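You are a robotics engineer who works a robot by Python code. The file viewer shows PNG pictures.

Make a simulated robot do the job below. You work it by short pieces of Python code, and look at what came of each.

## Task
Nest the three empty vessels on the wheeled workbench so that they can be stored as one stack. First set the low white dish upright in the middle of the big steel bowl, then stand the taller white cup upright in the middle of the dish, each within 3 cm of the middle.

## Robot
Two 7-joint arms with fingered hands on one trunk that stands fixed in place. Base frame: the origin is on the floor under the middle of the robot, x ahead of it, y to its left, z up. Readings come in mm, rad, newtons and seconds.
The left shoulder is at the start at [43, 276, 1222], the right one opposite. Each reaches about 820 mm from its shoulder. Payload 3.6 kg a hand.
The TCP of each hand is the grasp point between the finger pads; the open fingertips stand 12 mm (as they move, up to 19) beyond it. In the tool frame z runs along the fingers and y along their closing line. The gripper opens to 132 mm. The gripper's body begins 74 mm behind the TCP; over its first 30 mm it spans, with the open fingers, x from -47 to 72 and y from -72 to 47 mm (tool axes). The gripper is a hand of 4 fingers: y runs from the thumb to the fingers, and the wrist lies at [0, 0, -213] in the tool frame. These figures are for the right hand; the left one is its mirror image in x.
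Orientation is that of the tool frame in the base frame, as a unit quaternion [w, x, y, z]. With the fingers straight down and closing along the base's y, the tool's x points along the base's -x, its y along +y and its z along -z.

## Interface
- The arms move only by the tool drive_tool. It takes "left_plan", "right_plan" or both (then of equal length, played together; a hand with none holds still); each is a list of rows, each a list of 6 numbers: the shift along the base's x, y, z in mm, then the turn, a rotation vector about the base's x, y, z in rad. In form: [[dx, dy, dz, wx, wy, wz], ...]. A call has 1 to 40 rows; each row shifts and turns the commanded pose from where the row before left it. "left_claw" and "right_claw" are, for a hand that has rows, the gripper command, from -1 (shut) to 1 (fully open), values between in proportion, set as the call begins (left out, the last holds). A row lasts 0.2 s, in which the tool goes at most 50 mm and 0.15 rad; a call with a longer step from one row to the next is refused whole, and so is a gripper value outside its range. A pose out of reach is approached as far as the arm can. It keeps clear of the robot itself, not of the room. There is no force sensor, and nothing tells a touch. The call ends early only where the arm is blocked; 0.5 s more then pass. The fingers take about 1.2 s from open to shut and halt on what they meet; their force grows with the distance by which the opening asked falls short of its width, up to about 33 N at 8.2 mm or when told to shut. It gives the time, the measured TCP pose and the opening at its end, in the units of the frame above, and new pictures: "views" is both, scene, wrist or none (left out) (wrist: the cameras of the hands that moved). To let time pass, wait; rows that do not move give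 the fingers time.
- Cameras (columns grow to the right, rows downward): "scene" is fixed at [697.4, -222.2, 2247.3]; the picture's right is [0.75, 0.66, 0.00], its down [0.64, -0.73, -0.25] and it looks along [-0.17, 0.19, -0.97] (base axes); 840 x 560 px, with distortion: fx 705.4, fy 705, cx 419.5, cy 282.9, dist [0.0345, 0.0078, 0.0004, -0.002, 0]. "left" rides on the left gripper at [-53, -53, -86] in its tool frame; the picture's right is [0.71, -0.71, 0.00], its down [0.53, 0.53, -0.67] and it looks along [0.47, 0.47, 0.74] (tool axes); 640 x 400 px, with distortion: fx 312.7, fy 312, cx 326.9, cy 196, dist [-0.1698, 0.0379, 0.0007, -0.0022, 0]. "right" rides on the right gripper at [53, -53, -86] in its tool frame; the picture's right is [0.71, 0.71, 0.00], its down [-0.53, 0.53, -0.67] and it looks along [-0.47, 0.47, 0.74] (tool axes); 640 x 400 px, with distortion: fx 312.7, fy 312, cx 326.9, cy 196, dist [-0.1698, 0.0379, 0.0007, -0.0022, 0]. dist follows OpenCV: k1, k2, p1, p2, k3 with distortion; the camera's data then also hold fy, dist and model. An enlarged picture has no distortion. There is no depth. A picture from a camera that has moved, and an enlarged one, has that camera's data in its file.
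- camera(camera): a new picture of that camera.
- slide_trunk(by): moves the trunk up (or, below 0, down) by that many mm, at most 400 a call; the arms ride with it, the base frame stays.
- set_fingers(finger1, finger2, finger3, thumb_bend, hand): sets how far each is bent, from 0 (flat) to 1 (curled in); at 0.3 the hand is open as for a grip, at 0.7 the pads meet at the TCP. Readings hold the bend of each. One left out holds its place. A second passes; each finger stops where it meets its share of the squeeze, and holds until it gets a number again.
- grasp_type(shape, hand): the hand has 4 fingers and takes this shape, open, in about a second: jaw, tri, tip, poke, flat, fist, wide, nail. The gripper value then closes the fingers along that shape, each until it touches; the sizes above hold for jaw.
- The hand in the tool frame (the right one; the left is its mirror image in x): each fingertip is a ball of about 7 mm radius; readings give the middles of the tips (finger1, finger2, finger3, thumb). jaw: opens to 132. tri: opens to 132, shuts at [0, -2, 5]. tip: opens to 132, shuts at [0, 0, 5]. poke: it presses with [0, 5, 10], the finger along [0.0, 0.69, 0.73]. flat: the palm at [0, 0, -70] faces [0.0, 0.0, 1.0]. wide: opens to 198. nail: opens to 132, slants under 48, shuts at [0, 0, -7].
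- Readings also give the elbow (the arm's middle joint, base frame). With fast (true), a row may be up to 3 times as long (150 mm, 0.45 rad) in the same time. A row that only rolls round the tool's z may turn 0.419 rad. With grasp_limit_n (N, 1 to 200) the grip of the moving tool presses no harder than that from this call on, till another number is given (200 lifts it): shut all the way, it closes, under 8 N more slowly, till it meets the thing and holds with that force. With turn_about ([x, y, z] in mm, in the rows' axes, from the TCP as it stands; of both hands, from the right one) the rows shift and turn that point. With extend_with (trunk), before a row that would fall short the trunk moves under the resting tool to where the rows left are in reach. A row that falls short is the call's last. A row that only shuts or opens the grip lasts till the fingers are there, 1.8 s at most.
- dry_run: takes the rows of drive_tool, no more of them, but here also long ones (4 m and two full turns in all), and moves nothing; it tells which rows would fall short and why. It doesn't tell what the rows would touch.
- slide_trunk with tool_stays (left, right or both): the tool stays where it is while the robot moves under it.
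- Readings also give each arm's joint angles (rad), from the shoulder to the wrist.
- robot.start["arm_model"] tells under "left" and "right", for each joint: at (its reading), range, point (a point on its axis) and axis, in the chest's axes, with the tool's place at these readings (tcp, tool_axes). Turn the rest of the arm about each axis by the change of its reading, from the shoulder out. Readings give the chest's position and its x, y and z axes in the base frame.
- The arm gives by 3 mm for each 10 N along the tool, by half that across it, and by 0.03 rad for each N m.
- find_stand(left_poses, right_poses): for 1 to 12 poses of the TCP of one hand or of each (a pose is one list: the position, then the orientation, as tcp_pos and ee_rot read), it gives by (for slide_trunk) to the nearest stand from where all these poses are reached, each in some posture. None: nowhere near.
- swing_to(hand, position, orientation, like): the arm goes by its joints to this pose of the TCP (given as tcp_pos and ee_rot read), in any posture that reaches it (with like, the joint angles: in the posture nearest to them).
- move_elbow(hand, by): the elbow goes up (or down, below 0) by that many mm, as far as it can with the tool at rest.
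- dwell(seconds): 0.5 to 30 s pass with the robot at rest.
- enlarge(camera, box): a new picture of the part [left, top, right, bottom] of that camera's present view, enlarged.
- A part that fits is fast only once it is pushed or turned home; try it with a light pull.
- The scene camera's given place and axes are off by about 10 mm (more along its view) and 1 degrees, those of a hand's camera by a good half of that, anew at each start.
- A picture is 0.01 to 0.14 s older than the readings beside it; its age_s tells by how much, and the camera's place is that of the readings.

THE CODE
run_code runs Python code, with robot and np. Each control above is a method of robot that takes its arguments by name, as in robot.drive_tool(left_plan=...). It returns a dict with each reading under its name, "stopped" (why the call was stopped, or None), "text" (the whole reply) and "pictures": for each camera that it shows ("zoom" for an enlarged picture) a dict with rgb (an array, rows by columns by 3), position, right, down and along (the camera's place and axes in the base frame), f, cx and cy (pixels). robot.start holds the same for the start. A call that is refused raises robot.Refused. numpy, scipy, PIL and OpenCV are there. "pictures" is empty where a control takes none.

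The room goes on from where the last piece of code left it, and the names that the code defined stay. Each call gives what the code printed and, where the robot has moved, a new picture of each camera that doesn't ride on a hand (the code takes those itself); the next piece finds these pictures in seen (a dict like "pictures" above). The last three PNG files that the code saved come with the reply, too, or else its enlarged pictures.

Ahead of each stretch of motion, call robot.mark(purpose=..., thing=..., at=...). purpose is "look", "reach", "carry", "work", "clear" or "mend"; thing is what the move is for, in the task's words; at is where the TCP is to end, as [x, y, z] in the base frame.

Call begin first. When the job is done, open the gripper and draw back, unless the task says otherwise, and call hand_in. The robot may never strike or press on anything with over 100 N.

Request:
begin()

```text
The code runs in /workdir/runs/start0.
time: 0.0
left_tcp_pos: [409.8, 247.0, 1253.4]
left_ee_rot: [0.0, 0.0, 1.0, 0.0]
left_grip_width: 132.0
left_shape: jaw
left_bend: [0.3, 0.3, 0.3, 0.3]
left_fingertips: [[-73.2, -0.2, 4.8], [0.1, 72.6, 5.3], [73.2, 0.6, 4.1], [0.2, -73.5, 5.2]]
left_joint angles: [1.765, 1.134, -0.991, 1.693, -1.134, 1.993, -0.485]
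left_elbow: [264.5, 462.7, 1339.7]
right_tcp_pos: [451.0, -157.3, 1163.6]
right_ee_rot: [-0.002, 0.0, 1.0, 0.0]
right_grip_width: 131.9
right_shape: jaw
right_bend: [0.3, 0.3, 0.3, 0.3]
right_fingertips: [[72.0, 0.0, 5.0], [0.3, 72.2, 5.7], [-72.8, 0.1, 4.9], [-0.5, -72.7, 5.6]]
right_joint angles: [1.55, 0.789, -0.878, 1.635, 1.716, -1.969, -0.358]
right_elbow: [328.4, -394.4, 1263.3]
trunk travel left (down, up): [-475.0, 201.0]
chest position: [3.9, -0.0, 1198.6]
chest axes: [[0.9999, -0.0002, -0.0157], [0.0002, 1.0, 0.0], [0.0157, 0.0, 0.9999]]
at 0 s; pictures: scene
```

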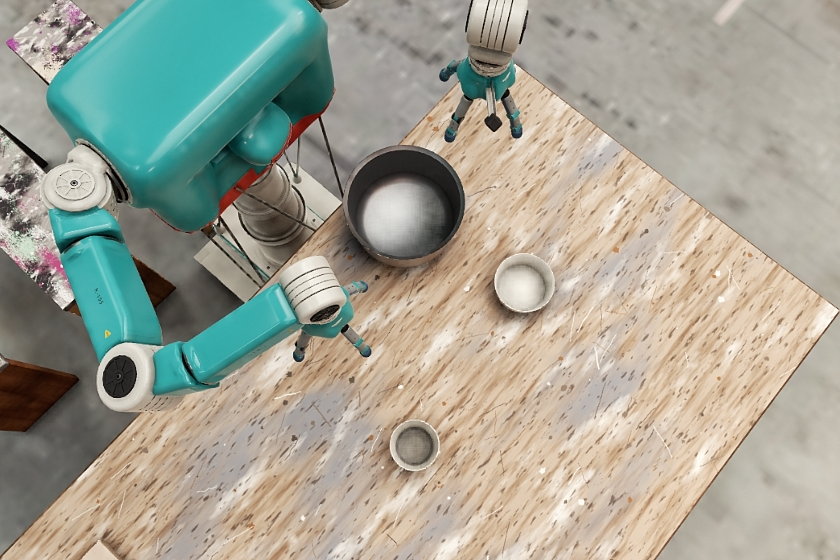

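```python
from PIL import Image
import cv2, json
print(robot.start.keys())
print(robot.start['arm_model'])
P={}
for c in ['scene','left','right']:
    r=robot.camera(camera=c)
    P[c]=r['pictures'][c]
    print(c,{k:v for k,v in P[c].items() if k!='rgb'})
    Image.fromarray(P[c]['rgb']).save(f'{c}0.png')
```

```text
dict_keys(['stopped', 'text', 'time', 'left_tcp_pos', 'left_ee_rot', 'left_grip_width', 'left_shape', 'left_bend', 'left_fingertips', 'left_joint angles', 'left_elbow', 'right_tcp_pos', 'right_ee_rot', 'right_grip_width', 'right_shape', 'right_bend', 'right_fingertips', 'right_joint angles', 'right_elbow', 'trunk travel left (down, up)', 'chest position', 'chest axes', 'pictures', 'arm_model'])
{'left': {'at': [1.76488, 1.13464, -0.99187, 1.69227, -1.13429, 1.99299, -0.48503], 'range': [[-1.15192, 2.96706], [-0.40143, 2.56563], [-2.56563, 2.56563], [0.03491, 2.51327], [-2.86234, 2.86234], [-2.00713, 2.00713], [-3.00197, 3.00197]], 'point': [[18.8, 214.6, 1.5], [38.5, 275.5, 24.4], [100.2, 338.2, 56.6], [258.7, 463.1, 145.0], [318.1, 405.6, 195.0], [400.2, 247.6, 276.5], [401.1, 247.6, 221.5]], 'axis': [[0.0003, -0.9553, -0.2955], [-0.1937, -0.29, 0.9372], [-0.6585, -0.6697, -0.3433], [0.56, -0.1314, -0.818], [-0.4192, 0.8067, -0.4166], [0.8843, 0.4667, 0.0137], [-0.0156, 0.0002, 0.9999]], 'slides': [False, False, False, False, False, False, False], 'tcp': [403.6, 247.6, 63.7], 'tool_axes': [[-0.9999, -0.0005, -0.0156], [-0.0005, 1.0, -0.0002], [0.0156, -0.0002, -0.9999]]}, 'right': {'at': [1.54933, 0.78924, -0.87808, 1.63572, 1.71601, -1.96943, -0.35867], 'range': [[-1.15192, 2.96706], [-0.40143, 2.56563], [-2.56563, 2.56563], [0.03491, 2.51327], [-2.86234, 2.86234], [-2.00713, 2.00713], [-3.00197, 3.00197]], 'point': [[18.8, -214.6, 1.5], [38.9, -276.8, 20.3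], [121.5, -319.4, 31.7], [325.2, -394.3, 70.0], [380.7, -326.4, 110.5], [442.8, -157.4, 187.6], [443.7, -157.4, 132.6]], 'axis': [[-0.0003, -0.9553, 0.2955], [-0.0206, -0.2954, -0.9551], [0.8824, -0.4546, 0.1216], [-0.2844, -0.3092, 0.9075], [0.3169, 0.863, 0.3934], [0.9365, -0.3505, 0.0145], [0.0156, 0.0003, -0.9999]], 'slides': [False, False, False, False, False, False, False], 'tcp': [446.1, -157.3, -25.3], 'tool_axes': [[-0.9999, -0.0005, -0.0156], [-0.0006, 1.0, 0.0003], [0.0156, 0.0003, -0.9999]]}}
scene {'position': array([ 697.4, -222.2, 2247.3]), 'right': array([0.7534, 0.6576, 0.    ]), 'down': array([ 0.6364, -0.7291, -0.2517]), 'along': array([-0.1655,  0.1896, -0.9678]), 'f': 705.4, 'cx': 419.5, 'cy': 282.9, 'fy': 705.0, 'dist': array([ 0.0345,  0.0078,  0.0004, -0.002 ,  0.    ]), 'model': 'radial', 'age_s': 0.041}
left {'position': array([ 463. ,  194.9, 1337.6]), 'right': array([-0.7067, -0.7075,  0.0024]), 'down': array([-0.5246,  0.5265,  0.669 ]), 'along': array([-0.4747,  0.4716, -0.7432]), 'f': 312.7, 'cx': 326.9, 'cy': 196.0, 'fy': 312.0, 'dist': array([-0.1698,  0.0379,  0.0007, -0.0022,  0.    ]), 'model': 'radial', 'age_s': 0.05}
right {'position': array([ 396.8, -211.5, 1250.1]), 'right': array([-0.7086,  0.7056,  0.002 ]), 'down': array([0.526 , 0.5263, 0.6681]), 'along': array([ 0.4703,  0.4745, -0.7441]), 'f': 312.7, 'cx': 326.9, 'cy': 196.0, 'fy': 312.0, 'dist': array([-0.1698,  0.0379,  0.0007, -0.0022,  0.    ]), 'model': 'radial', 'age_s': 0.047}
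at 0 s; pictures: scene0.png, left0.png, right0.png
```

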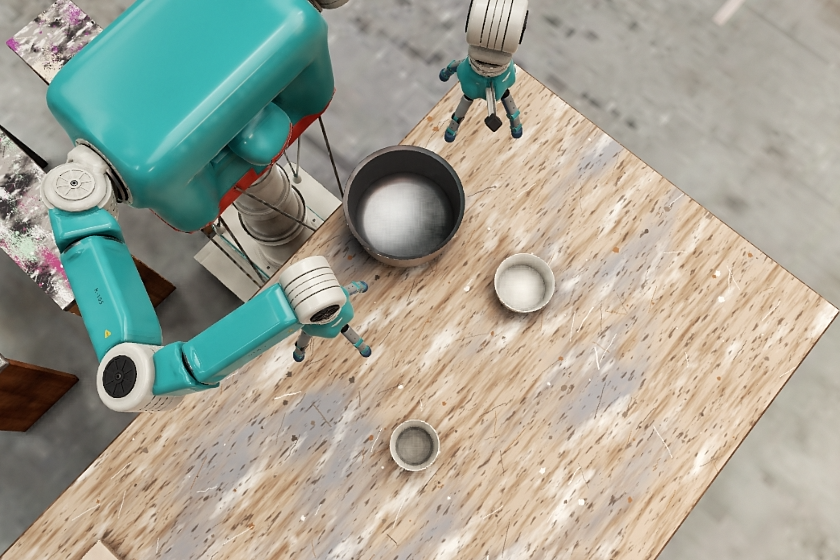

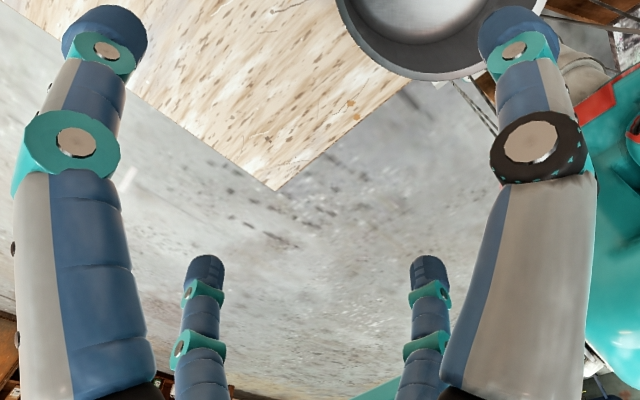

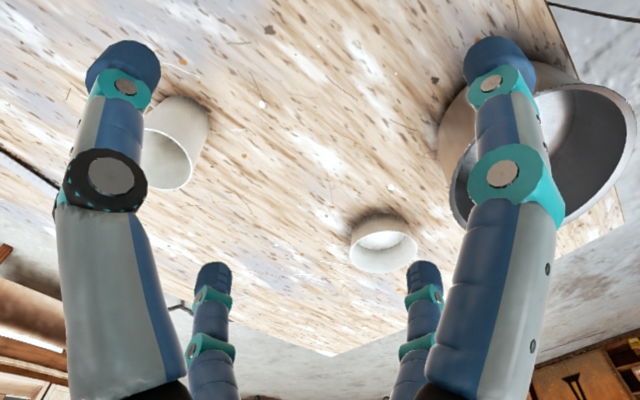

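```python
Z={}
for n,c,b in [('bowl','scene',[325,130,485,290]),('dish','scene',[475,235,575,335]),('cup','scene',[365,395,465,495])]:
    r=robot.enlarge(camera=c,box=b)
    Z[n]=r['pictures']['zoom']
    print(n,Z[n]['rgb'].shape,{k:v for k,v in Z[n].items() if k!='rgb'})
    Image.fromarray(Z[n]['rgb']).save(f'z{n}.png')
```

```text
bowl (564, 840, 3) {'position': array([ 697.4, -222.2, 2247.3]), 'right': array([0.7534, 0.6576, 0.    ]), 'down': array([ 0.6364, -0.7291, -0.2517]), 'along': array([-0.1655,  0.1896, -0.9678]), 'f': 2490.2, 'cx': 470.8, 'cy': 539.2, 'age_s': 0.041}
dish (564, 840, 3) {'position': array([ 697.4, -222.2, 2247.3]), 'right': array([0.7534, 0.6576, 0.    ]), 'down': array([ 0.6364, -0.7291, -0.2517]), 'along': array([-0.1655,  0.1896, -0.9678]), 'f': 3979.2, 'cx': -174.9, 'cy': 270.3, 'age_s': 0.041}
cup (564, 840, 3) {'position': array([ 697.4, -222.2, 2247.3]), 'right': array([0.7534, 0.6576, 0.    ]), 'down': array([ 0.6364, -0.7291, -0.2517]), 'along': array([-0.1655,  0.1896, -0.9678]), 'f': 3998.4, 'cx': 444.9, 'cy': -634.9, 'age_s': 0.041}
at 0 s; pictures: zbowl.png, zdish.png, zcup.png
```

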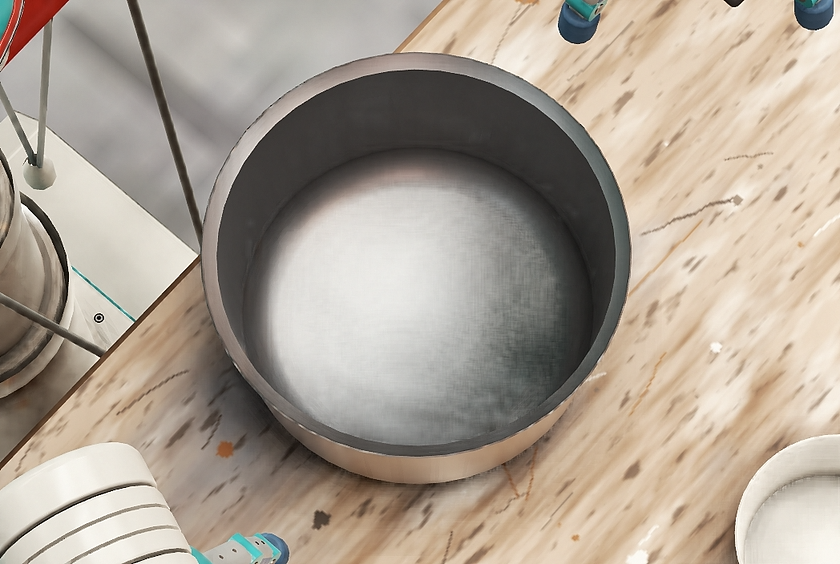

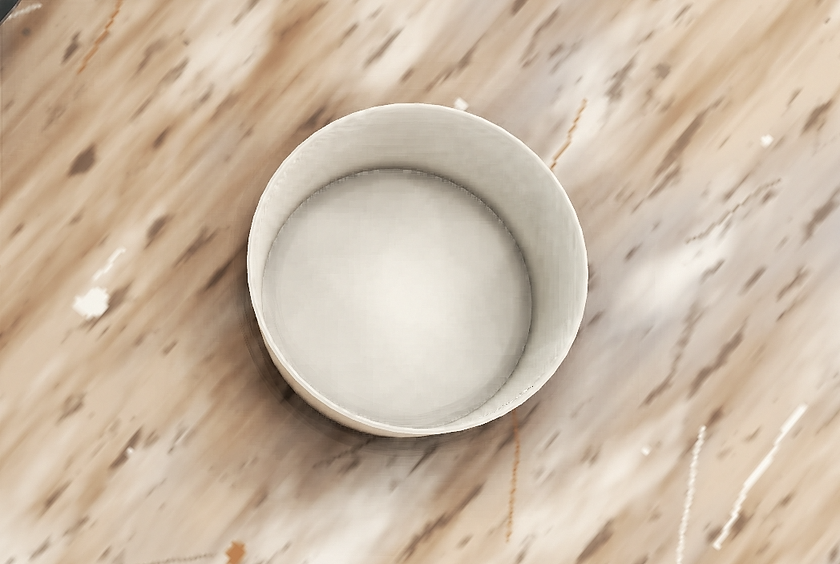

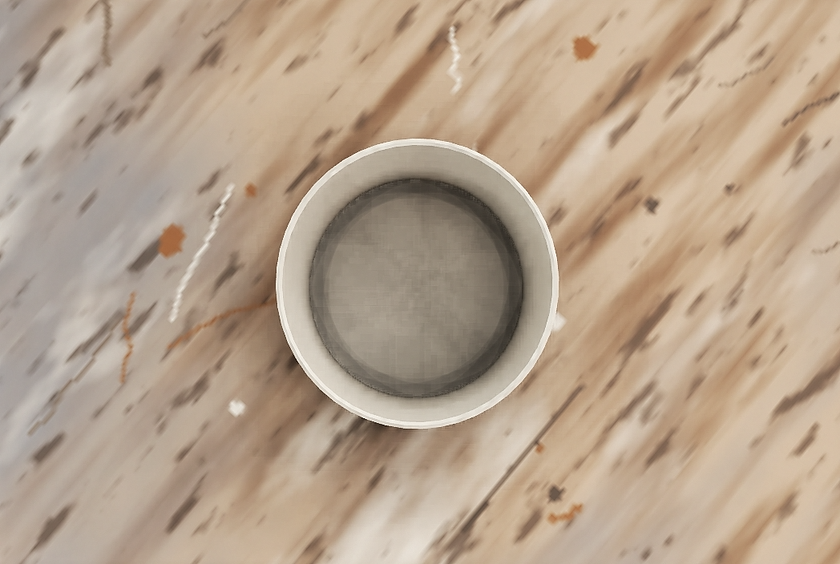

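```python
for n,c,b in [('rbowl','right',[420,40,640,250]),('rdish','right',[325,190,445,290]),('rcup','right',[110,80,250,210])]:
    r=robot.enlarge(camera=c,box=b)
    Z[n]=r['pictures']['zoom']
    print(n,Z[n]['rgb'].shape,{k:v for k,v in Z[n].items() if k!='rgb'})
    Image.fromarray(Z[n]['rgb']).save(f'z{n}.png')
```

```text
rbowl (397, 640, 3) {'position': array([ 396.8, -211.5, 1250.1]), 'right': array([-0.7086,  0.7056,  0.002 ]), 'down': array([0.526 , 0.5263, 0.6681]), 'along': array([ 0.4703,  0.4745, -0.7441]), 'f': 478.1, 'cx': 11.6, 'cy': 296.9, 'age_s': 0.047}
rdish (397, 640, 3) {'position': array([ 396.8, -211.5, 1250.1]), 'right': array([-0.7086,  0.7056,  0.002 ]), 'down': array([0.526 , 0.5263, 0.6681]), 'along': array([ 0.4703,  0.4745, -0.7441]), 'f': 1187.4, 'cx': 88.9, 'cy': 23.3, 'age_s': 0.047}
rcup (397, 640, 3) {'position': array([ 396.8, -211.5, 1250.1]), 'right': array([-0.7086,  0.7056,  0.002 ]), 'down': array([0.526 , 0.5263, 0.6681]), 'along': array([ 0.4703,  0.4745, -0.7441]), 'f': 854.0, 'cx': 756.1, 'cy': 355.4, 'age_s': 0.047}
at 0 s; pictures: zrbowl.png, zrdish.png, zrcup.png
```

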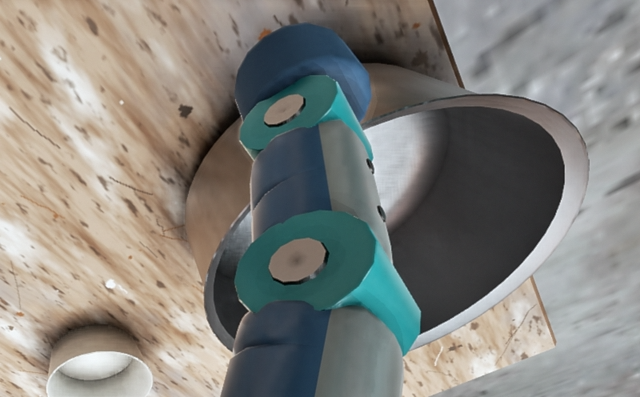

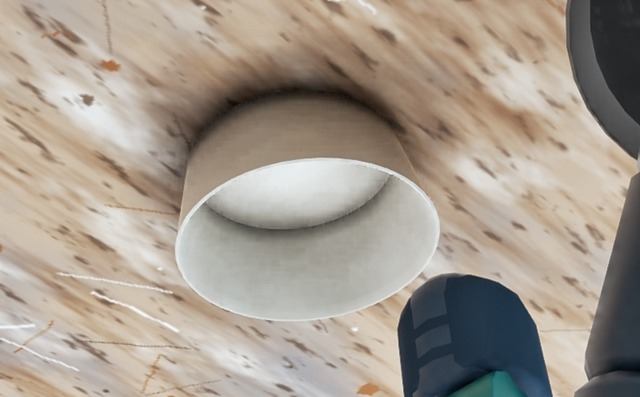

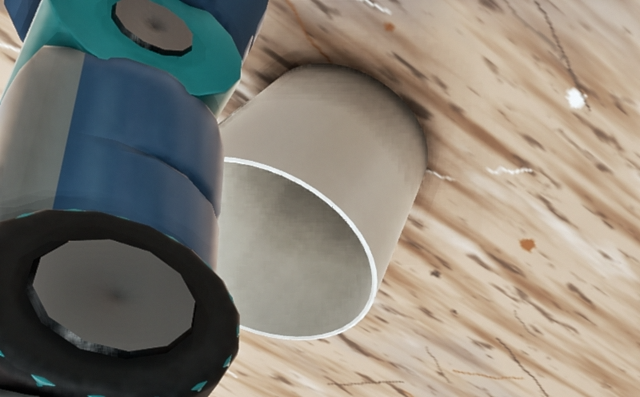

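```python
from scipy.optimize import least_squares
from scipy.spatial.transform import Rotation as Rot
def ray(p,uv):
    uv=np.atleast_2d(np.array(uv,float))
    if 'dist' in p and p['dist'] is not None:
        K=np.array([[p['f'],0,p['cx']],[0,p.get('fy',p['f']),p['cy']],[0,0,1]])
        xy=cv2.undistortPointsIter(uv.reshape(-1,1,2),K,np.array(p['dist']),None,None,(3,100,1e-9)).reshape(-1,2)
    else:
        xy=(uv-[p['cx'],p['cy']])/p['f']
    d=xy[:,:1]*p['right']+xy[:,1:]*p['down']+p['along']
    return d/np.linalg.norm(d,axis=1,keepdims=True)
def onz(p,uv,z):
    d=ray(p,uv); t=(z-p['position'][2])/d[:,2]
    return p['position']+d*t[:,None]
def proj(p,X):
    X=np.atleast_2d(X)-p['position']
    c=np.stack([X@p['right'],X@p['down'],X@p['along']],1)
    if 'dist' in p and p['dist'] is not None:
        K=np.array([[p['f'],0,p['cx']],[0,p.get('fy',p['f']),p['cy']],[0,0,1]])
        return cv2.projectPoints(c,np.zeros(3),np.zeros(3),K,np.array(p['dist']))[0].reshape(-1,2)
    return c[:,:2]/c[:,2:]*p['f']+[p['cx'],p['cy']]
def tri(obs):
    A=np.zeros((3,3));b=np.zeros(3)
    for p,uv in obs:
        d=ray(p,uv)[0];M=np.eye(3)-np.outer(d,d);A+=M;b+=M@p['position']
    X=np.linalg.solve(A,b)
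    return X,[np.linalg.norm(np.cross(ray(p,uv)[0],X-p['position'])) for p,uv in obs]
def circ(pts):
    A=np.c_[2*pts[:,:2],np.ones(len(pts))];s=np.linalg.lstsq(A,(pts[:,:2]**2).sum(1),rcond=None)[0]
    r=np.sqrt(s[2]+s[0]**2+s[1]**2)
    return s[:2],r,np.std(np.linalg.norm(pts[:,:2]-s[:2],axis=1))
rim={'dish':[(415,103),(247,268),(588,270),(415,436),(297,150),(540,153),(540,387),(297,385)],
'rdish':[(175,250),(310,158),(440,228),(290,321),(220,185),(400,173),(220,305),(400,288)],
'cup':[(276,285),(417,139),(559,283),(417,429)],
'rcup':[(225,157),(300,179),(350,221),(378,280),(350,327),(305,339),(243,329)],
'bowl':[(201,255),(415,52),(632,255),(415,455),(265,110),(567,110),(567,398),(265,400)],
'rbowl':[(590,165),(560,113),(500,94),(430,102),(205,300),(225,232),(500,300),(565,235)]}
for n in ['dish','cup','bowl']:
    print(n)
    for z in range(840,1060,20):
        a=circ(onz(Z[n],rim[n],z));b=circ(onz(Z['r'+n],rim['r'+n],z))
        print(z,np.round(a[0]),round(a[1],1),round(a[2],1),'|',np.round(b[0]),round(b[1],1),round(b[2],1))
print('white spot',tri([(Z['cup'],(237,408)),(Z['rcup'],(575,98))]))
print('white spot2',tri([(P['scene'],(401,387)),(P['right'],(262,104))]))
print('orange',tri([(Z['cup'],(584,48)),(Z['rcup'],(527,245))]))
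print('white3',tri([(Z['dish'],(92,302)),(P['right'],(391,187))]))
print('dark',tri([(Z['bowl'],(321,519)),(Z['rbowl'],(186,111))]))
print('corner',tri([(P['scene'],(838,311)),(P['right'],(331,357))]))
print('corner2',tri([(P['scene'],(517,65)),(P['left'],(276,191))]),tri([(P['scene'],(517,65)),(Z['rbowl'],(556,348))]),tri([(P['left'],(276,191)),(Z['rbowl'],(556,348))]))
for s in ['left','right']:
    t=np.array(robot.start[s+'_tcp_pos']);q=robot.start[s+'_ee_rot'];R=Rot.from_quat([*q[1:],q[0]])
    print(s,proj(P['scene'],t+R.apply(robot.start[s+'_fingertips'])))
```

```text
dish
840 [619. 197.] 62.7 0.7 | [687. 253.] 72.9 0.6
860 [620. 191.] 61.8 0.6 | [673. 231.] 69.4 0.5
880 [621. 185.] 60.9 0.6 | [659. 208.] 65.8 0.5
900 [623. 179.] 60.0 0.6 | [645. 185.] 62.3 0.5
920 [624. 173.] 59.1 0.6 | [631. 163.] 58.7 0.5
940 [625. 167.] 58.2 0.6 | [616. 140.] 55.2 0.4
960 [626. 161.] 57.3 0.6 | [602. 117.] 51.6 0.4
980 [627. 155.] 56.4 0.6 | [588.  95.] 48.0 0.4
1000 [628. 149.] 55.5 0.6 | [574.  72.] 44.5 0.3
1020 [629. 143.] 54.7 0.6 | [560.  49.] 40.9 0.3
1040 [630. 137.] 53.8 0.6 | [546.  27.] 37.4 0.3
cup
840 [ 664. -198.] 48.5 0.0 | [ 805. -209.] 64.5 0.5
860 [ 664. -198.] 47.8 0.0 | [ 785. -209.] 61.4 0.4
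880 [ 665. -199.] 47.2 0.0 | [ 765. -210.] 58.2 0.4
900 [ 665. -199.] 46.5 0.0 | [ 745. -210.] 55.1 0.4
920 [ 666. -199.] 45.8 0.0 | [ 725. -210.] 51.9 0.4
940 [ 666. -200.] 45.1 0.0 | [ 705. -210.] 48.8 0.3
960 [ 667. -200.] 44.4 0.0 | [ 686. -210.] 45.6 0.3
980 [ 667. -200.] 43.7 0.0 | [ 666. -210.] 42.5 0.3
1000 [ 667. -201.] 43.0 0.0 | [ 646. -210.] 39.3 0.3
1020 [ 668. -201.] 42.3 0.0 | [ 626. -210.] 36.2 0.3
1040 [ 668. -201.] 41.6 0.0 | [ 606. -210.] 33.1 0.2
bowl
840 [313. 168.] 129.6 0.4 | [342. 296.] 180.3 0.9
860 [319. 162.] 127.8 0.4 | [344. 271.] 171.5 0.9
880 [324. 156.] 126.0 0.4 | [347. 247.] 162.7 0.8
900 [330. 151.] 124.1 0.4 | [350. 222.] 153.9 0.8
920 [335. 145.] 122.3 0.4 | [353. 197.] 145.1 0.8
940 [341. 140.] 120.4 0.4 | [355. 172.] 136.3 0.7
960 [346. 134.] 118.6 0.4 | [358. 148.] 127.6 0.7
980 [352. 129.] 116.7 0.4 | [361. 123.] 118.8 0.6
1000 [357. 123.] 114.9 0.4 | [363.  98.] 110.0 0.6
1020 [363. 118.] 113.1 0.4 | [366.  73.] 101.2 0.5
1040 [368. 112.] 111.2 0.3 | [369.  49.] 92.4 0.5
white spot (array([ 619.45739933, -204.9165143 ,  847.89266172]), [np.float64(69.23717655419331), np.float64(69.2371765541934)])
white spot2 (array([ 574.73410522, -140.60717854,  883.62949534]), [np.float64(6.519668636399209), np.float64(6.519668636399257)])
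orange (array([ 657.51125131, -109.47356298,  882.98273389]), [np.float64(6.125059352845021), np.float64(6.125059352845015)])
white3 (array([546.44550954,  96.6150883 , 869.06565231]), [np.float64(7.068351012130519), np.float64(7.068351012130541)])
dark (array([393.75549369,  -2.42955855, 861.33800743]), [np.float64(7.22820395498322), np.float64(7.228203954983175)])
corner (array([1123.12399206,  543.09425697,  876.09263777]), [np.float64(2.942515169311199), np.float64(2.942515169311165)])
corner2 (array([ 323.04038493,  466.22037529, 1005.58766302]), [np.float64(21.559880677642447), np.float64(21.559880677642415)]) (array([262.16375725, 571.02352571, 851.26471301]), [np.float64(30.16623983936183), np.float64(30.1662398393618)]) (array([237.00282697, 562.93688869, 859.44037166]), [np.float64(3.2959831501656356), np.float64(3.295983150165724)])
left [[514.52568855 135.99947069]
 [507.69596876  76.26442749]
 [442.92952044  79.40330701]
 [447.55942623 140.27813921]]
right [[294.83527646 298.06091455]
 [359.22505884 293.74188132]
 [362.68195379 357.79668552]
 [296.32376709 362.62983756]]
at 0 s; pictures: none, as the robot has not moved
```

```python
for n,c,b in [('lf','scene',[420,45,550,155]),('rf','scene',[270,265,390,375])]:
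    r=robot.enlarge(camera=c,box=b)
    Z[n]=r['pictures']['zoom']
    im=Z[n]['rgb'].copy()
    s='left' if n=='lf' else 'right'
    t=np.array(robot.start[s+'_tcp_pos']);q=robot.start[s+'_ee_rot'];R=Rot.from_quat([*q[1:],q[0]])
    uv=proj(Z[n],t+R.apply(robot.start[s+'_fingertips']));print(uv)
    for u in uv: cv2.circle(im,tuple(int(round(x)) for x in u),3,(255,0,0),-1)
    Image.fromarray(im).save(f'z{n}.png')
r=robot.enlarge(camera='right',box=[180,0,480,200]);Z['rt']=r['pictures']['zoom'];Image.fromarray(Z['rt']['rgb']).save('zrt.png')
```

```text
[[572.06737756 466.33843509]
 [536.55668429 159.98356351]
 [203.4186532  175.90536329]
 [227.13768482 488.20022415]]
[[239.70662981 169.43911477]
 [568.90825146 147.40995724]
 [586.82487585 475.85195536]
 [247.70642093 500.08397489]]
at 0 s; pictures: zlf.png, zrf.png, zrt.png
```

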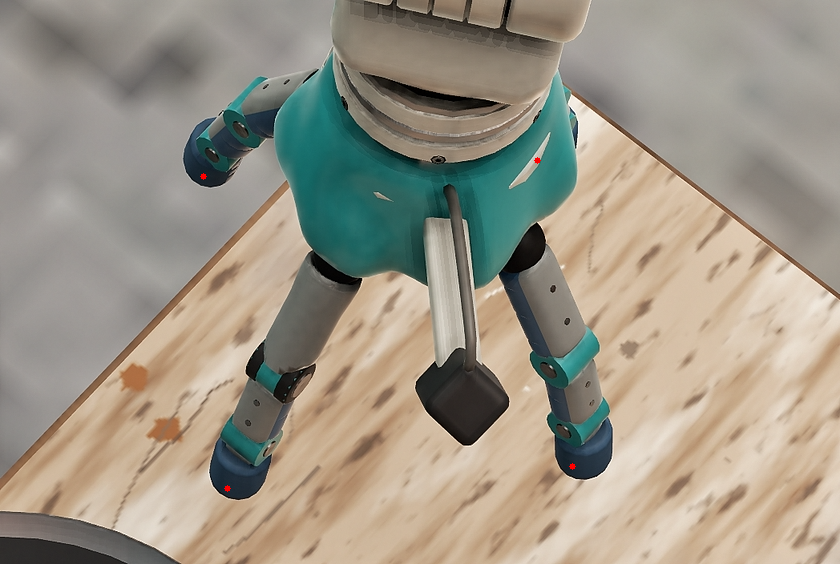

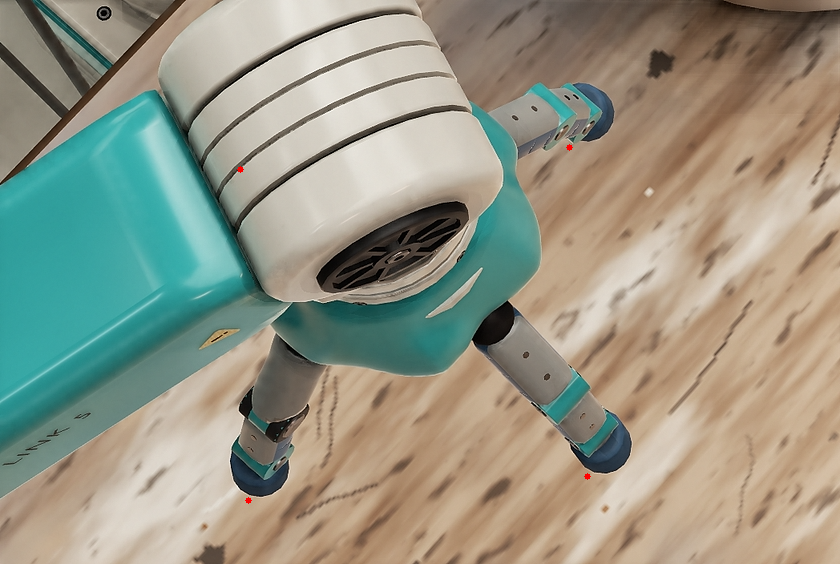

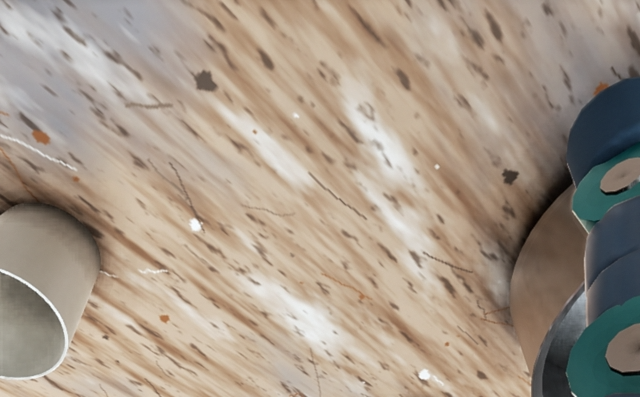

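```python
def corr(p,c):
    q=dict(p);R=Rot.from_rotvec(c[3:6])
    B=np.stack([p['right'],p['down'],p['along']],1)
    B2=B@R.as_matrix()
    q['position']=p['position']+B@c[:3]
    q['right'],q['down'],q['along']=B2.T
    return q
def tips(r,s):
    t=np.array(r[s+'_tcp_pos']);q=r[s+'_ee_rot'];R=Rot.from_quat([*q[1:],q[0]])
    return t+R.apply(r[s+'_fingertips'])
TL,TR=tips(robot.start,'left'),tips(robot.start,'right')
known=[(Z['lf'],TL[0],(585,452)),(Z['lf'],TL[2],(211,160)),(Z['lf'],TL[3],(238,472)),(Z['rf'],TR[1],(586,112)),(Z['rf'],TR[2],(603,446)),(Z['rf'],TR[3],(260,469))]
marks=[[('scene',P['scene'],(401,387)),('right',Z['rcup'],(575,98))],
[('scene',Z['cup'],(584,48)),('right',Z['rcup'],(527,245))],
[('scene',Z['dish'],(92,302)),('right',Z['rt'],(424,375))],
[('scene',Z['bowl'],(321,519)),('right',Z['rt'],(510,177))],
[('scene',Z['rf'],(649,192)),('right',Z['rt'],(437,167))],
[('scene',Z['rf'],(211,555)),('right',Z['rt'],(205,81))],
[('scene',Z['cup'],(172,240)),('right',Z['rt'],(41,137))],
[('scene',Z['dish'],(235,552)),('right',Z['rdish'],(110,65))],
[('scene',P['scene'],(838,311)),('right',P['right'],(331,357))],
[('left',P['left'],(276,191)),('right',Z['rbowl'],(556,348))],
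[('scene',Z['lf'],(134,377)),('left',P['left'],(357,117))],
[('scene',Z['lf'],(165,429)),('left',P['left'],(351,103))],
]
idx={'scene':0,'left':1,'right':2}
def res(x,verbose=False):
    C=x[:18].reshape(3,6);zt=x[18];O=x[19:31].reshape(3,4)
    r=[]
    r+=list(C[0]/[7,7,12,.012,.012,.012])
    for i in (1,2): r+=list(C[i]/[4,4,6,.008,.008,.008])
    for p,X,uv in known:
        r+=list((proj(corr(p,C[0]),X)[0]-uv)/5)
    for m in marks:
        a=[onz(corr(p,C[idx[c]]),uv,zt)[0] for c,p,uv in m]
        r+=list((a[0]-a[1])[:2]/2.5)
        if verbose: print(np.round(a[0]),np.round(a[0]-a[1],1))
    for o,n in zip(O,['dish','cup','bowl']):
        for c,k in [('scene',n),('right','r'+n)]:
            X=onz(corr(Z[k],C[idx[c]]),rim[k],o[2])
            r+=list((np.linalg.norm(X[:,:2]-o[:2],axis=1)-o[3])/1.0)
    return np.array(r)
x0=np.r_[np.zeros(18),870,620,170,920,59,666,-200,975,44,350,130,980,117]
s=least_squares(res,x0,loss='soft_l1');x=s.x
print(np.round(x[:18].reshape(3,6),4),x[18],np.round(x[19:].reshape(3,4),1));rr=res(x,True);print(np.round(rr[:30],1))
cov=np.linalg.inv(s.jac.T@s.jac);print(np.sqrt(np.diag(cov))[18:])
C=x[:18].reshape(3,6)
```

```text
[[-8.54760e+00 -3.80500e-01 -1.07155e+01 -7.30000e-03  4.90000e-03
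  -4.10000e-03]
 [ 5.10990e+00  2.01420e+00 -4.01000e-02 -4.10000e-03  8.30000e-03
   2.80000e-03]
 [ 3.94470e+00  2.29200e-01 -3.16960e+00  1.40000e-03 -1.70000e-03
   4.90000e-03]] 872.176790383662 [[ 629.4  166.1  919.4   59.3]
 [ 673.4 -209.7  969.2   44.4]
 [ 358.   117.8  988.3  116.4]]
[ 579. -143.  872.] [1.5 1.1 0. ]
[ 663. -112.  872.] [0.  0.4 0. ]
[548.  93. 872.] [-0.5  0.8  0. ]
[395. -10. 872.] [-0.5  0.6  0. ]
[427. -51. 872.] [-0.2  0.3  0. ]
[ 397. -267.  872.] [-100.2  -70.7    0. ]
[ 600. -252.  872.] [0.4 0.6 0. ]
[644.  57. 872.] [0.2 1.5 0. ]
[1132.  547.  872.] [ 0.5 -1.2  0. ]
[236. 549. 872.] [-0.3 -0.3  0. ]
[244. 326. 872.] [-0.5 -0.7  0. ]
[269. 317. 872.] [-1.1 -0.1  0. ]
[-1.2 -0.1 -0.9 -0.6  0.4 -0.3  1.3  0.5 -0.  -0.5  1.   0.3  1.   0.1
 -0.5  0.2 -0.2  0.6 -0.8 -0.5  1.1 -0.2  0.3 -0.5 -1.   1.7 -0.9 -0.1
  0.5 -0.1]
[6.85404507 2.30259372 2.79703628 6.11218369 0.456357   1.92497553
 1.87105251 6.0728033  0.42536877 2.22198597 2.29492605 5.48588829
 0.71645089]
at 0 s; pictures: none, as the robot has not moved
```

```python
marks.pop(5)
s=least_squares(res,x0,loss='soft_l1');x=s.x;C=x[:18].reshape(3,6)
print(np.round(C,4),x[18],np.round(x[19:].reshape(3,4),1))
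zt=x[18];O=x[19:].reshape(3,4)
def fitz(p,pts,c):
    f=lambda v: np.linalg.norm(onz(p,pts,v[0])[:,:2]-c,axis=1)-v[1]
    s=least_squares(f,[880,50]);return np.round(s.x,1),np.round(s.fun,1)
cs=lambda k:corr(Z[k],C[0]);cr=lambda k:corr(Z[k],C[2])
print('bowl floor',fitz(cs('bowl'),[(243,310),(300,190),(415,148),(530,190),(593,310)],O[2,:2]))
print('bowl inner rim',fitz(cs('bowl'),[(217,255),(415,69),(616,255),(415,446)],O[2,:2]))
print('bowl base',fitz(cs('bowl'),[(415,483),(330,462),(500,465)],O[2,:2]))
print('bowl base r',fitz(cr('rbowl'),[(186,215),(200,165),(240,117),(385,63),(420,72)],O[2,:2]))
print('dish floor',fitz(cs('dish'),[(262,295),(395,168),(532,295),(300,205),(490,205)],O[0,:2]))
print('dish floor r',fitz(cr('rdish'),[(207,207),(280,229),(340,217),(388,178)],O[0,:2]))
print('dish base r',fitz(cr('rdish'),[(190,155),(230,110),(300,92),(360,100),(395,130)],O[0,:2]))
print('cup floor',fitz(cs('cup'),[(309,287),(417,178),(524,287),(417,397)],O[1,:2]))
print('cup base r',fitz(cr('rcup'),[(285,72),(325,64),(380,82),(415,120),(427,160)],O[1,:2]))
def drawc(im,p,c,z,r,col=(255,0,0)):
    a=np.linspace(0,2*np.pi,60);X=np.c_[c[0]+r*np.cos(a),c[1]+r*np.sin(a),np.full(60,z)]
    for u in proj(p,X):
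        if np.all(np.abs(u)<5000): cv2.circle(im,tuple(int(round(v)) for v in u),1,col,-1)
print(robot.start['text'])
```

```text
[[-6.83000e+00 -1.28980e+00 -1.16026e+01 -8.20000e-03  3.40000e-03
  -4.10000e-03]
 [ 5.14030e+00  1.92380e+00 -3.46000e-02 -3.90000e-03  8.60000e-03
   2.80000e-03]
 [ 3.82970e+00 -9.20500e-01 -2.39370e+00  2.00000e-03 -1.20000e-03
   4.60000e-03]] 869.6140054137404 [[ 629.2  166.4  917.2   59.4]
 [ 673.5 -210.   967.3   44.5]
 [ 357.4  118.   986.4  116.7]]
bowl floor (array([886.4, 101.6]), array([ 0.8,  1.5,  0.3, -2.1, -0.5]))
bowl inner rim (array([980.5, 108.9]), array([-0.3,  0.2, -0. ,  0.2]))
bowl base (array([899.2, 107.1]), array([ 0.,  0., -0.]))
bowl base r (array([888.4, 104.8]), array([-1. ,  0.4,  0.1, -0. ,  0.5]))
dish floor (array([870. ,  48.9]), array([ 0.1,  0.1, -0.7,  0.2,  0.3]))
dish floor r (array([868.6,  50.1]), array([ 0.7,  0.1, -0.1, -0.6]))
dish base r (array([870.5,  51.5]), array([-0.8,  0.1, -0.5,  0.9,  0.3]))
cup floor (array([910.5,  35.2]), array([ 0.5, -0.2, -0.3, -0.1]))
cup base r (array([870.4,  38.3]), array([ 0.4,  0.1,  0.5, -0.6, -0.4]))
time: 0.0
left_tcp_pos: [409.8, 247.0, 1253.4]
left_ee_rot: [0.0, 0.0, 1.0, 0.0]
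left_grip_width: 132.0
left_shape: jaw
left_bend: [0.3, 0.3, 0.3, 0.3]
left_fingertips: [[-73.2, -0.2, 4.8], [0.1, 72.6, 5.3], [73.2, 0.6, 4.1], [0.2, -73.5, 5.2]]
left_joint angles: [1.765, 1.134, -0.991, 1.693, -1.134, 1.993, -0.485]
left_elbow: [264.5, 462.7, 1339.7]
right_tcp_pos: [451.0, -157.3, 1163.6]
right_ee_rot: [-0.002, 0.0, 1.0, 0.0]
right_grip_width: 131.9
right_shape: jaw
right_bend: [0.3, 0.3, 0.3, 0.3]
right_fingertips: [[72.0, 0.0, 5.0], [0.3, 72.2, 5.7], [-72.8, 0.1, 4.9], [-0.5, -72.7, 5.6]]
right_joint angles: [1.55, 0.789, -0.878, 1.635, 1.716, -1.969, -0.358]
right_elbow: [328.4, -394.4, 1263.3]
trunk travel left (down, up): [-475.0, 201.0]
chest position: [3.9, -0.0, 1198.6]
chest axes: [[0.9999, -0.0002, -0.0157], [0.0002, 1.0, 0.0], [0.0157, 0.0, 0.9999]]
at 0 s; pictures: none, as the robot has not moved
```

```python
qd=[0,0,1,0]
for name,kw in [('L',dict(left_poses=[[629,166,900]+qd,[629,166,1050]+qd,[357,118,1050]+qd,[357,118,905]+qd])),
 ('R',dict(right_poses=[[673,-210,940]+qd,[673,-210,1090]+qd,[357,118,1090]+qd,[357,118,950]+qd])),
 ('both',dict(left_poses=[[629,166,900]+qd,[629,166,1050]+qd,[357,118,1050]+qd,[357,118,905]+qd],right_poses=[[673,-210,940]+qd,[673,-210,1090]+qd,[357,118,1090]+qd,[357,118,950]+qd]))]:
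    try: print(name,robot.find_stand(**kw)['text'])
    except Exception as e: print(name,e)
print(robot.dry_run(left_plan=[[219,-81,-250,0,0,0],[0,0,-100,0,0,0],[0,0,150,0,0,0],[-272,-48,0,0,0,0],[0,0,-145,0,0,0]])['text'])
print(robot.dry_run(right_plan=[[222,-53,-130,0,0,0],[0,0,-90,0,0,0],[0,0,150,0,0,0],[-316,328,0,0,0,0],[0,0,-140,0,0,0]])['text'])
# finger geometry in the tool frame
pt=dict(P['right']);pt.update(position=np.array([53,-53,-86.]),right=np.array([.7071,.7071,0]),down=np.array([-.525,.525,-.669]),along=np.array([-.473,.473,.743]))
def onpl(p,uv,ax,val):
    d=ray(p,uv);t=(val-p['position'][ax])/d[:,ax];return np.round(p['position']+d*t[:,None],1)
print('thumb joints',onpl(pt,[(111,176),(126,87)],0,8))
print('thumb inner edge',onpl(pt,[(187,375),(168,290),(148,220),(142,150),(145,115),(160,75),(150,50),(125,41)],0,0))
print('thumb outer edge',onpl(pt,[(70,395),(55,210),(65,180),(88,100),(86,75)],0,0))
print('f1 joints',onpl(pt,[(503,174),(491,84)],1,-8))
print('f1 inner edge',onpl(pt,[(426,370),(445,280),(466,210),(476,150),(476,115),(464,70),(475,45),(497,37)],1,0))
```

```text
L by: None
R by: None
both by: None
every row is in reach
left fingertips at the last pose, as now bent (base frame): [[429.0, 119.0, 905.0], [356.0, 192.0, 905.0], [283.0, 119.0, 905.0], [356.0, 46.0, 905.0]]
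right hand would fall short: row 1, 2, 3, 4 (row 1: the arm is stretched; short by 37.0 mm and 0.0 rad; another posture of the arm reaches the last pose; with extend_with the robot looks for a place from which the rows are in reach)
right fingertips at the last pose, as now bent (base frame): [[284.0, 118.0, 950.0], [356.0, 190.0, 950.0], [428.0, 118.0, 950.0], [356.0, 45.0, 950.0]]
thumb joints [[  8.  -57.4 -49.2]
 [  8.  -66.3 -27.5]]
thumb inner edge [[  0.  -31.9 -71.2]
 [  0.  -39.5 -58.5]
 [  0.  -48.1 -47.3]
 [  0.  -56.5 -32.2]
 [  0.  -60.9 -21.8]
 [  0.  -65.4  -3.8]
 [  0.  -72.6   3.9]
 [  0.  -78.7  -0.3]]
thumb outer edge [[  0.  -46.9 -78.2]
 [  0.  -61.9 -54.7]
 [ -0.  -63.9 -48.7]
 [  0.  -71.8 -28.5]
 [  0.  -76.5 -22. ]]
f1 joints [[ 52.5  -8.  -44.4]
 [ 61.9  -8.  -18.7]]
f1 inner edge [[ 24.9   0.  -68.5]
 [ 32.8   0.  -53.2]
 [ 42.   -0.  -40.2]
 [ 50.3   0.  -25.8]
 [ 55.2   0.  -14.4]
 [ 60.9   0.    8.6]
 [ 69.2   0.   17.5]
 [ 75.4   0.   12.5]]
at 0 s; pictures: scene
```

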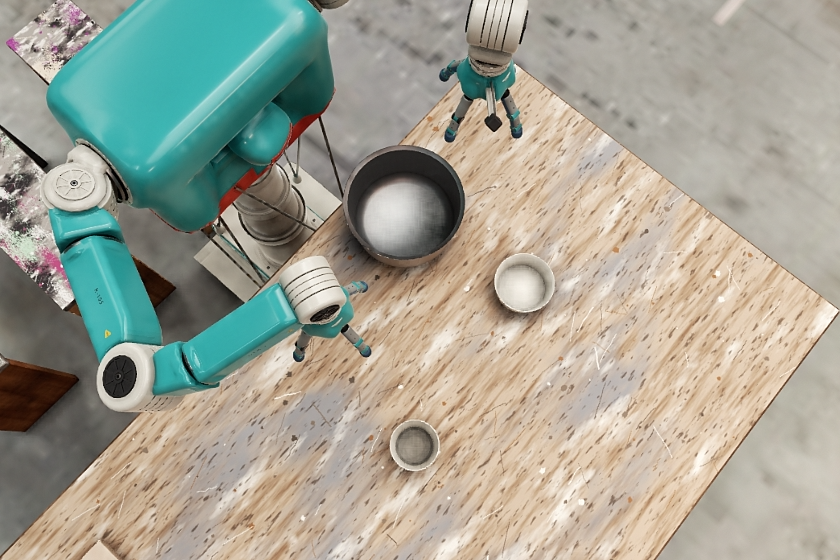

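```python
def Rq(q): return Rot.from_quat([q[1],q[2],q[3],q[0]])
def qR(R): q=R.as_quat();return [float(q[3]),float(q[0]),float(q[1]),float(q[2])]
Rd=Rq(qd)
def ori(roll,tilt,az):
    # roll about vertical (deg), then lean so fingers point toward azimuth az by tilt
    a=np.radians(az);ax=np.array([np.sin(a),-np.cos(a),0])
    return Rot.from_rotvec(ax*np.radians(tilt))*Rot.from_rotvec([0,0,np.radians(roll)])*Rd
print(ori(0,15,0).apply([0,0,1]))
for t in [0,4,8,12,16,20]:
    print(t,'L',robot.find_stand(left_poses=[[629,166,900]+qR(ori(0,t,-10))])['text'],'| R',robot.find_stand(right_poses=[[673,-210,945]+qR(ori(0,t,6))])['text'])
for p in [[357,118,1050],[357,118,905],[560,166,900],[600,166,900]]:
    print(p,robot.find_stand(left_poses=[p+qd])['text'],robot.find_stand(right_poses=[p+qd])['text'])
for dx in [0,5,10,15,20,30]:
    print(dx,robot.dry_run(left_plan=[[219+dx,-81,-250,0,0,0],[0,0,-100,0,0,0]])['text'].split('\n')[0])
```

```text
[ 0.25881905  0.         -0.96592583]
0 L by: None | R by: None
4 L by: -200.0 | R by: None
8 L by: -200.0 | R by: None
12 L by: -200.0 | R by: None
16 L by: -200.0 | R by: -100.0
20 L by: -200.0 | R by: -100.0
[357, 118, 1050] by: 0.0 by: 0.0
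[357, 118, 905] by: 0.0 by: -100.0
[560, 166, 900] by: -200.0 by: None
[600, 166, 900] by: -200.0 by: None
0 every row is in reach
5 left hand would fall short: row 2 (row 2: the arm is stretched; short by 25.0 mm and 0.0 rad; the last pose is in reach with the trunk moved by -50.0 mm; with extend_with the robot looks for a place from which the rows are in reach)
10 left hand would fall short: row 2 (row 2: the arm is stretched; short by 70.0 mm and 0.0 rad; the last pose is in reach with the trunk moved by -50.0 mm; with extend_with the robot looks for a place from which the rows are in reach)
15 left hand would fall short: row 1, 2 (row 1: the arm is stretched; short by 9.0 mm and 0.0 rad; the last pose is in reach with the trunk moved by -100.0 mm; with extend_with the robot looks for a place from which the rows are in reach)
20 left hand would fall short: row 1, 2 (row 1: the arm is stretched; short by 16.0 mm and 0.0 rad; the last pose is in reach with the trunk moved by -150.0 mm; with extend_with the robot looks for a place from which the rows are in reach)
30 left hand would fall short: row 1, 2 (row 1: the arm is stretched; short by 29.0 mm and 0.0 rad; no clear posture reaches the last pose from here; it does with the tool turned by [0.0, -0.524, 0.0] rad about the base axes; with extend_with the robot looks for a place from which the rows are in reach)
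at 0 s; pictures: scene
```

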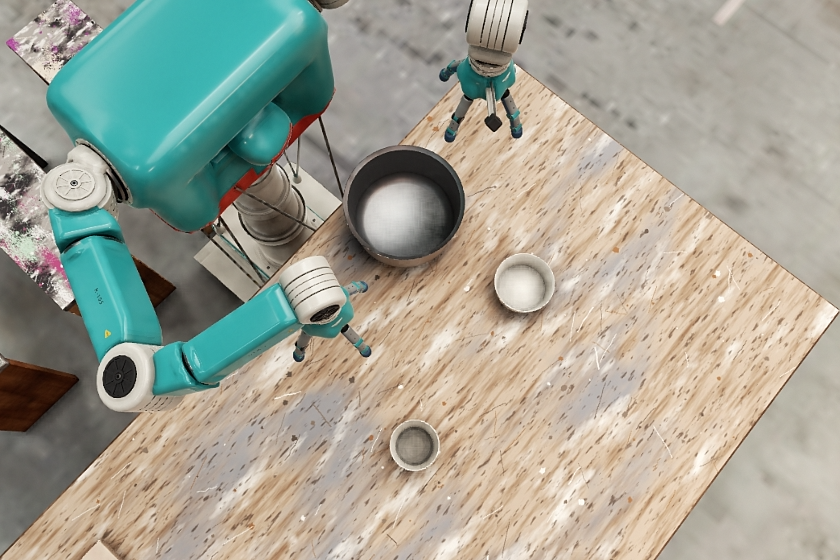

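```python
r=robot.enlarge(camera='left',box=[325,0,545,100]);Z['lbowl']=r['pictures']['zoom'];Image.fromarray(Z['lbowl']['rgb']).save('zlbowl.png')
im=Z['bowl']['rgb'].astype(float);im=(255*(im/255)**0.6).astype(np.uint8)
Image.fromarray(im).resize((1260,846),Image.BICUBIC).save('zb2.png')
def state(r,s): return np.array(r[s+'_tcp_pos'],float),Rq(r[s+'_ee_rot'])
def rows(poses):
    return [list(map(float,np.r_[b[0]-a[0],(b[1]*a[1].inv()).as_rotvec()])) for a,b in zip(poses[:-1],poses[1:])]
A=np.array
L0=state(robot.start,'left');R0=state(robot.start,'right')
for roll in (35,-10,-55):
    Rg=ori(roll,8,-10)
    print('L',roll,robot.dry_run(left_plan=rows([L0,(A([629,166,985]),Rg),(A([629,166,903]),Rg),(A([600,160,1050]),Rg),(A([357,118,1050]),Rg),(A([357,118,910]),Rg),(A([357,118,1060]),Rg),(A([400,330,1130]),Rg)]))['text'])
for roll in (-39,6,51):
    Rg=ori(roll,16,6);Rb=Rot.from_rotvec([0,0,np.radians(40)])*Rg
    print('R',roll,robot.dry_run(right_plan=rows([R0,(A([660,-211,1030]),Rg),(A([673,-210,950]),Rg),(A([650,-190,1100]),Rg),(A([357,118,1100]),Rb),(A([357,118,955]),Rb),(A([357,118,1080]),Rb),(A([420,-130,1140]),Rg)]))['text'])
```

```text
L 35 every row is in reach
left fingertips at the last pose, as now bent (base frame): [[459.0, 372.0, 1133.0], [358.0, 390.0, 1119.0], [340.0, 288.0, 1119.0], [441.0, 271.0, 1134.0]]
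L -10 every row is in reach
left fingertips at the last pose, as now bent (base frame): [[471.0, 318.0, 1136.0], [412.0, 402.0, 1126.0], [328.0, 343.0, 1116.0], [387.0, 259.0, 1126.0]]
L -55 every row is in reach
left fingertips at the last pose, as now bent (base frame): [[441.0, 271.0, 1133.0], [459.0, 372.0, 1133.0], [358.0, 390.0, 1119.0], [340.0, 288.0, 1119.0]]
R -39 every row is in reach
right fingertips at the last pose, as now bent (base frame): [[366.0, -84.0, 1122.0], [464.0, -74.0, 1151.0], [474.0, -175.0, 1151.0], [376.0, -186.0, 1122.0]]
R 6 every row is in reach
right fingertips at the last pose, as now bent (base frame): [[352.0, -137.0, 1117.0], [413.0, -58.0, 1137.0], [489.0, -123.0, 1157.0], [428.0, -202.0, 1137.0]]
R 51 every row is in reach
right fingertips at the last pose, as now bent (base frame): [[377.0, -186.0, 1122.0], [366.0, -84.0, 1123.0], [464.0, -74.0, 1151.0], [475.0, -176.0, 1151.0]]
at 0 s; pictures: scene, zlbowl.png, zb2.png
```

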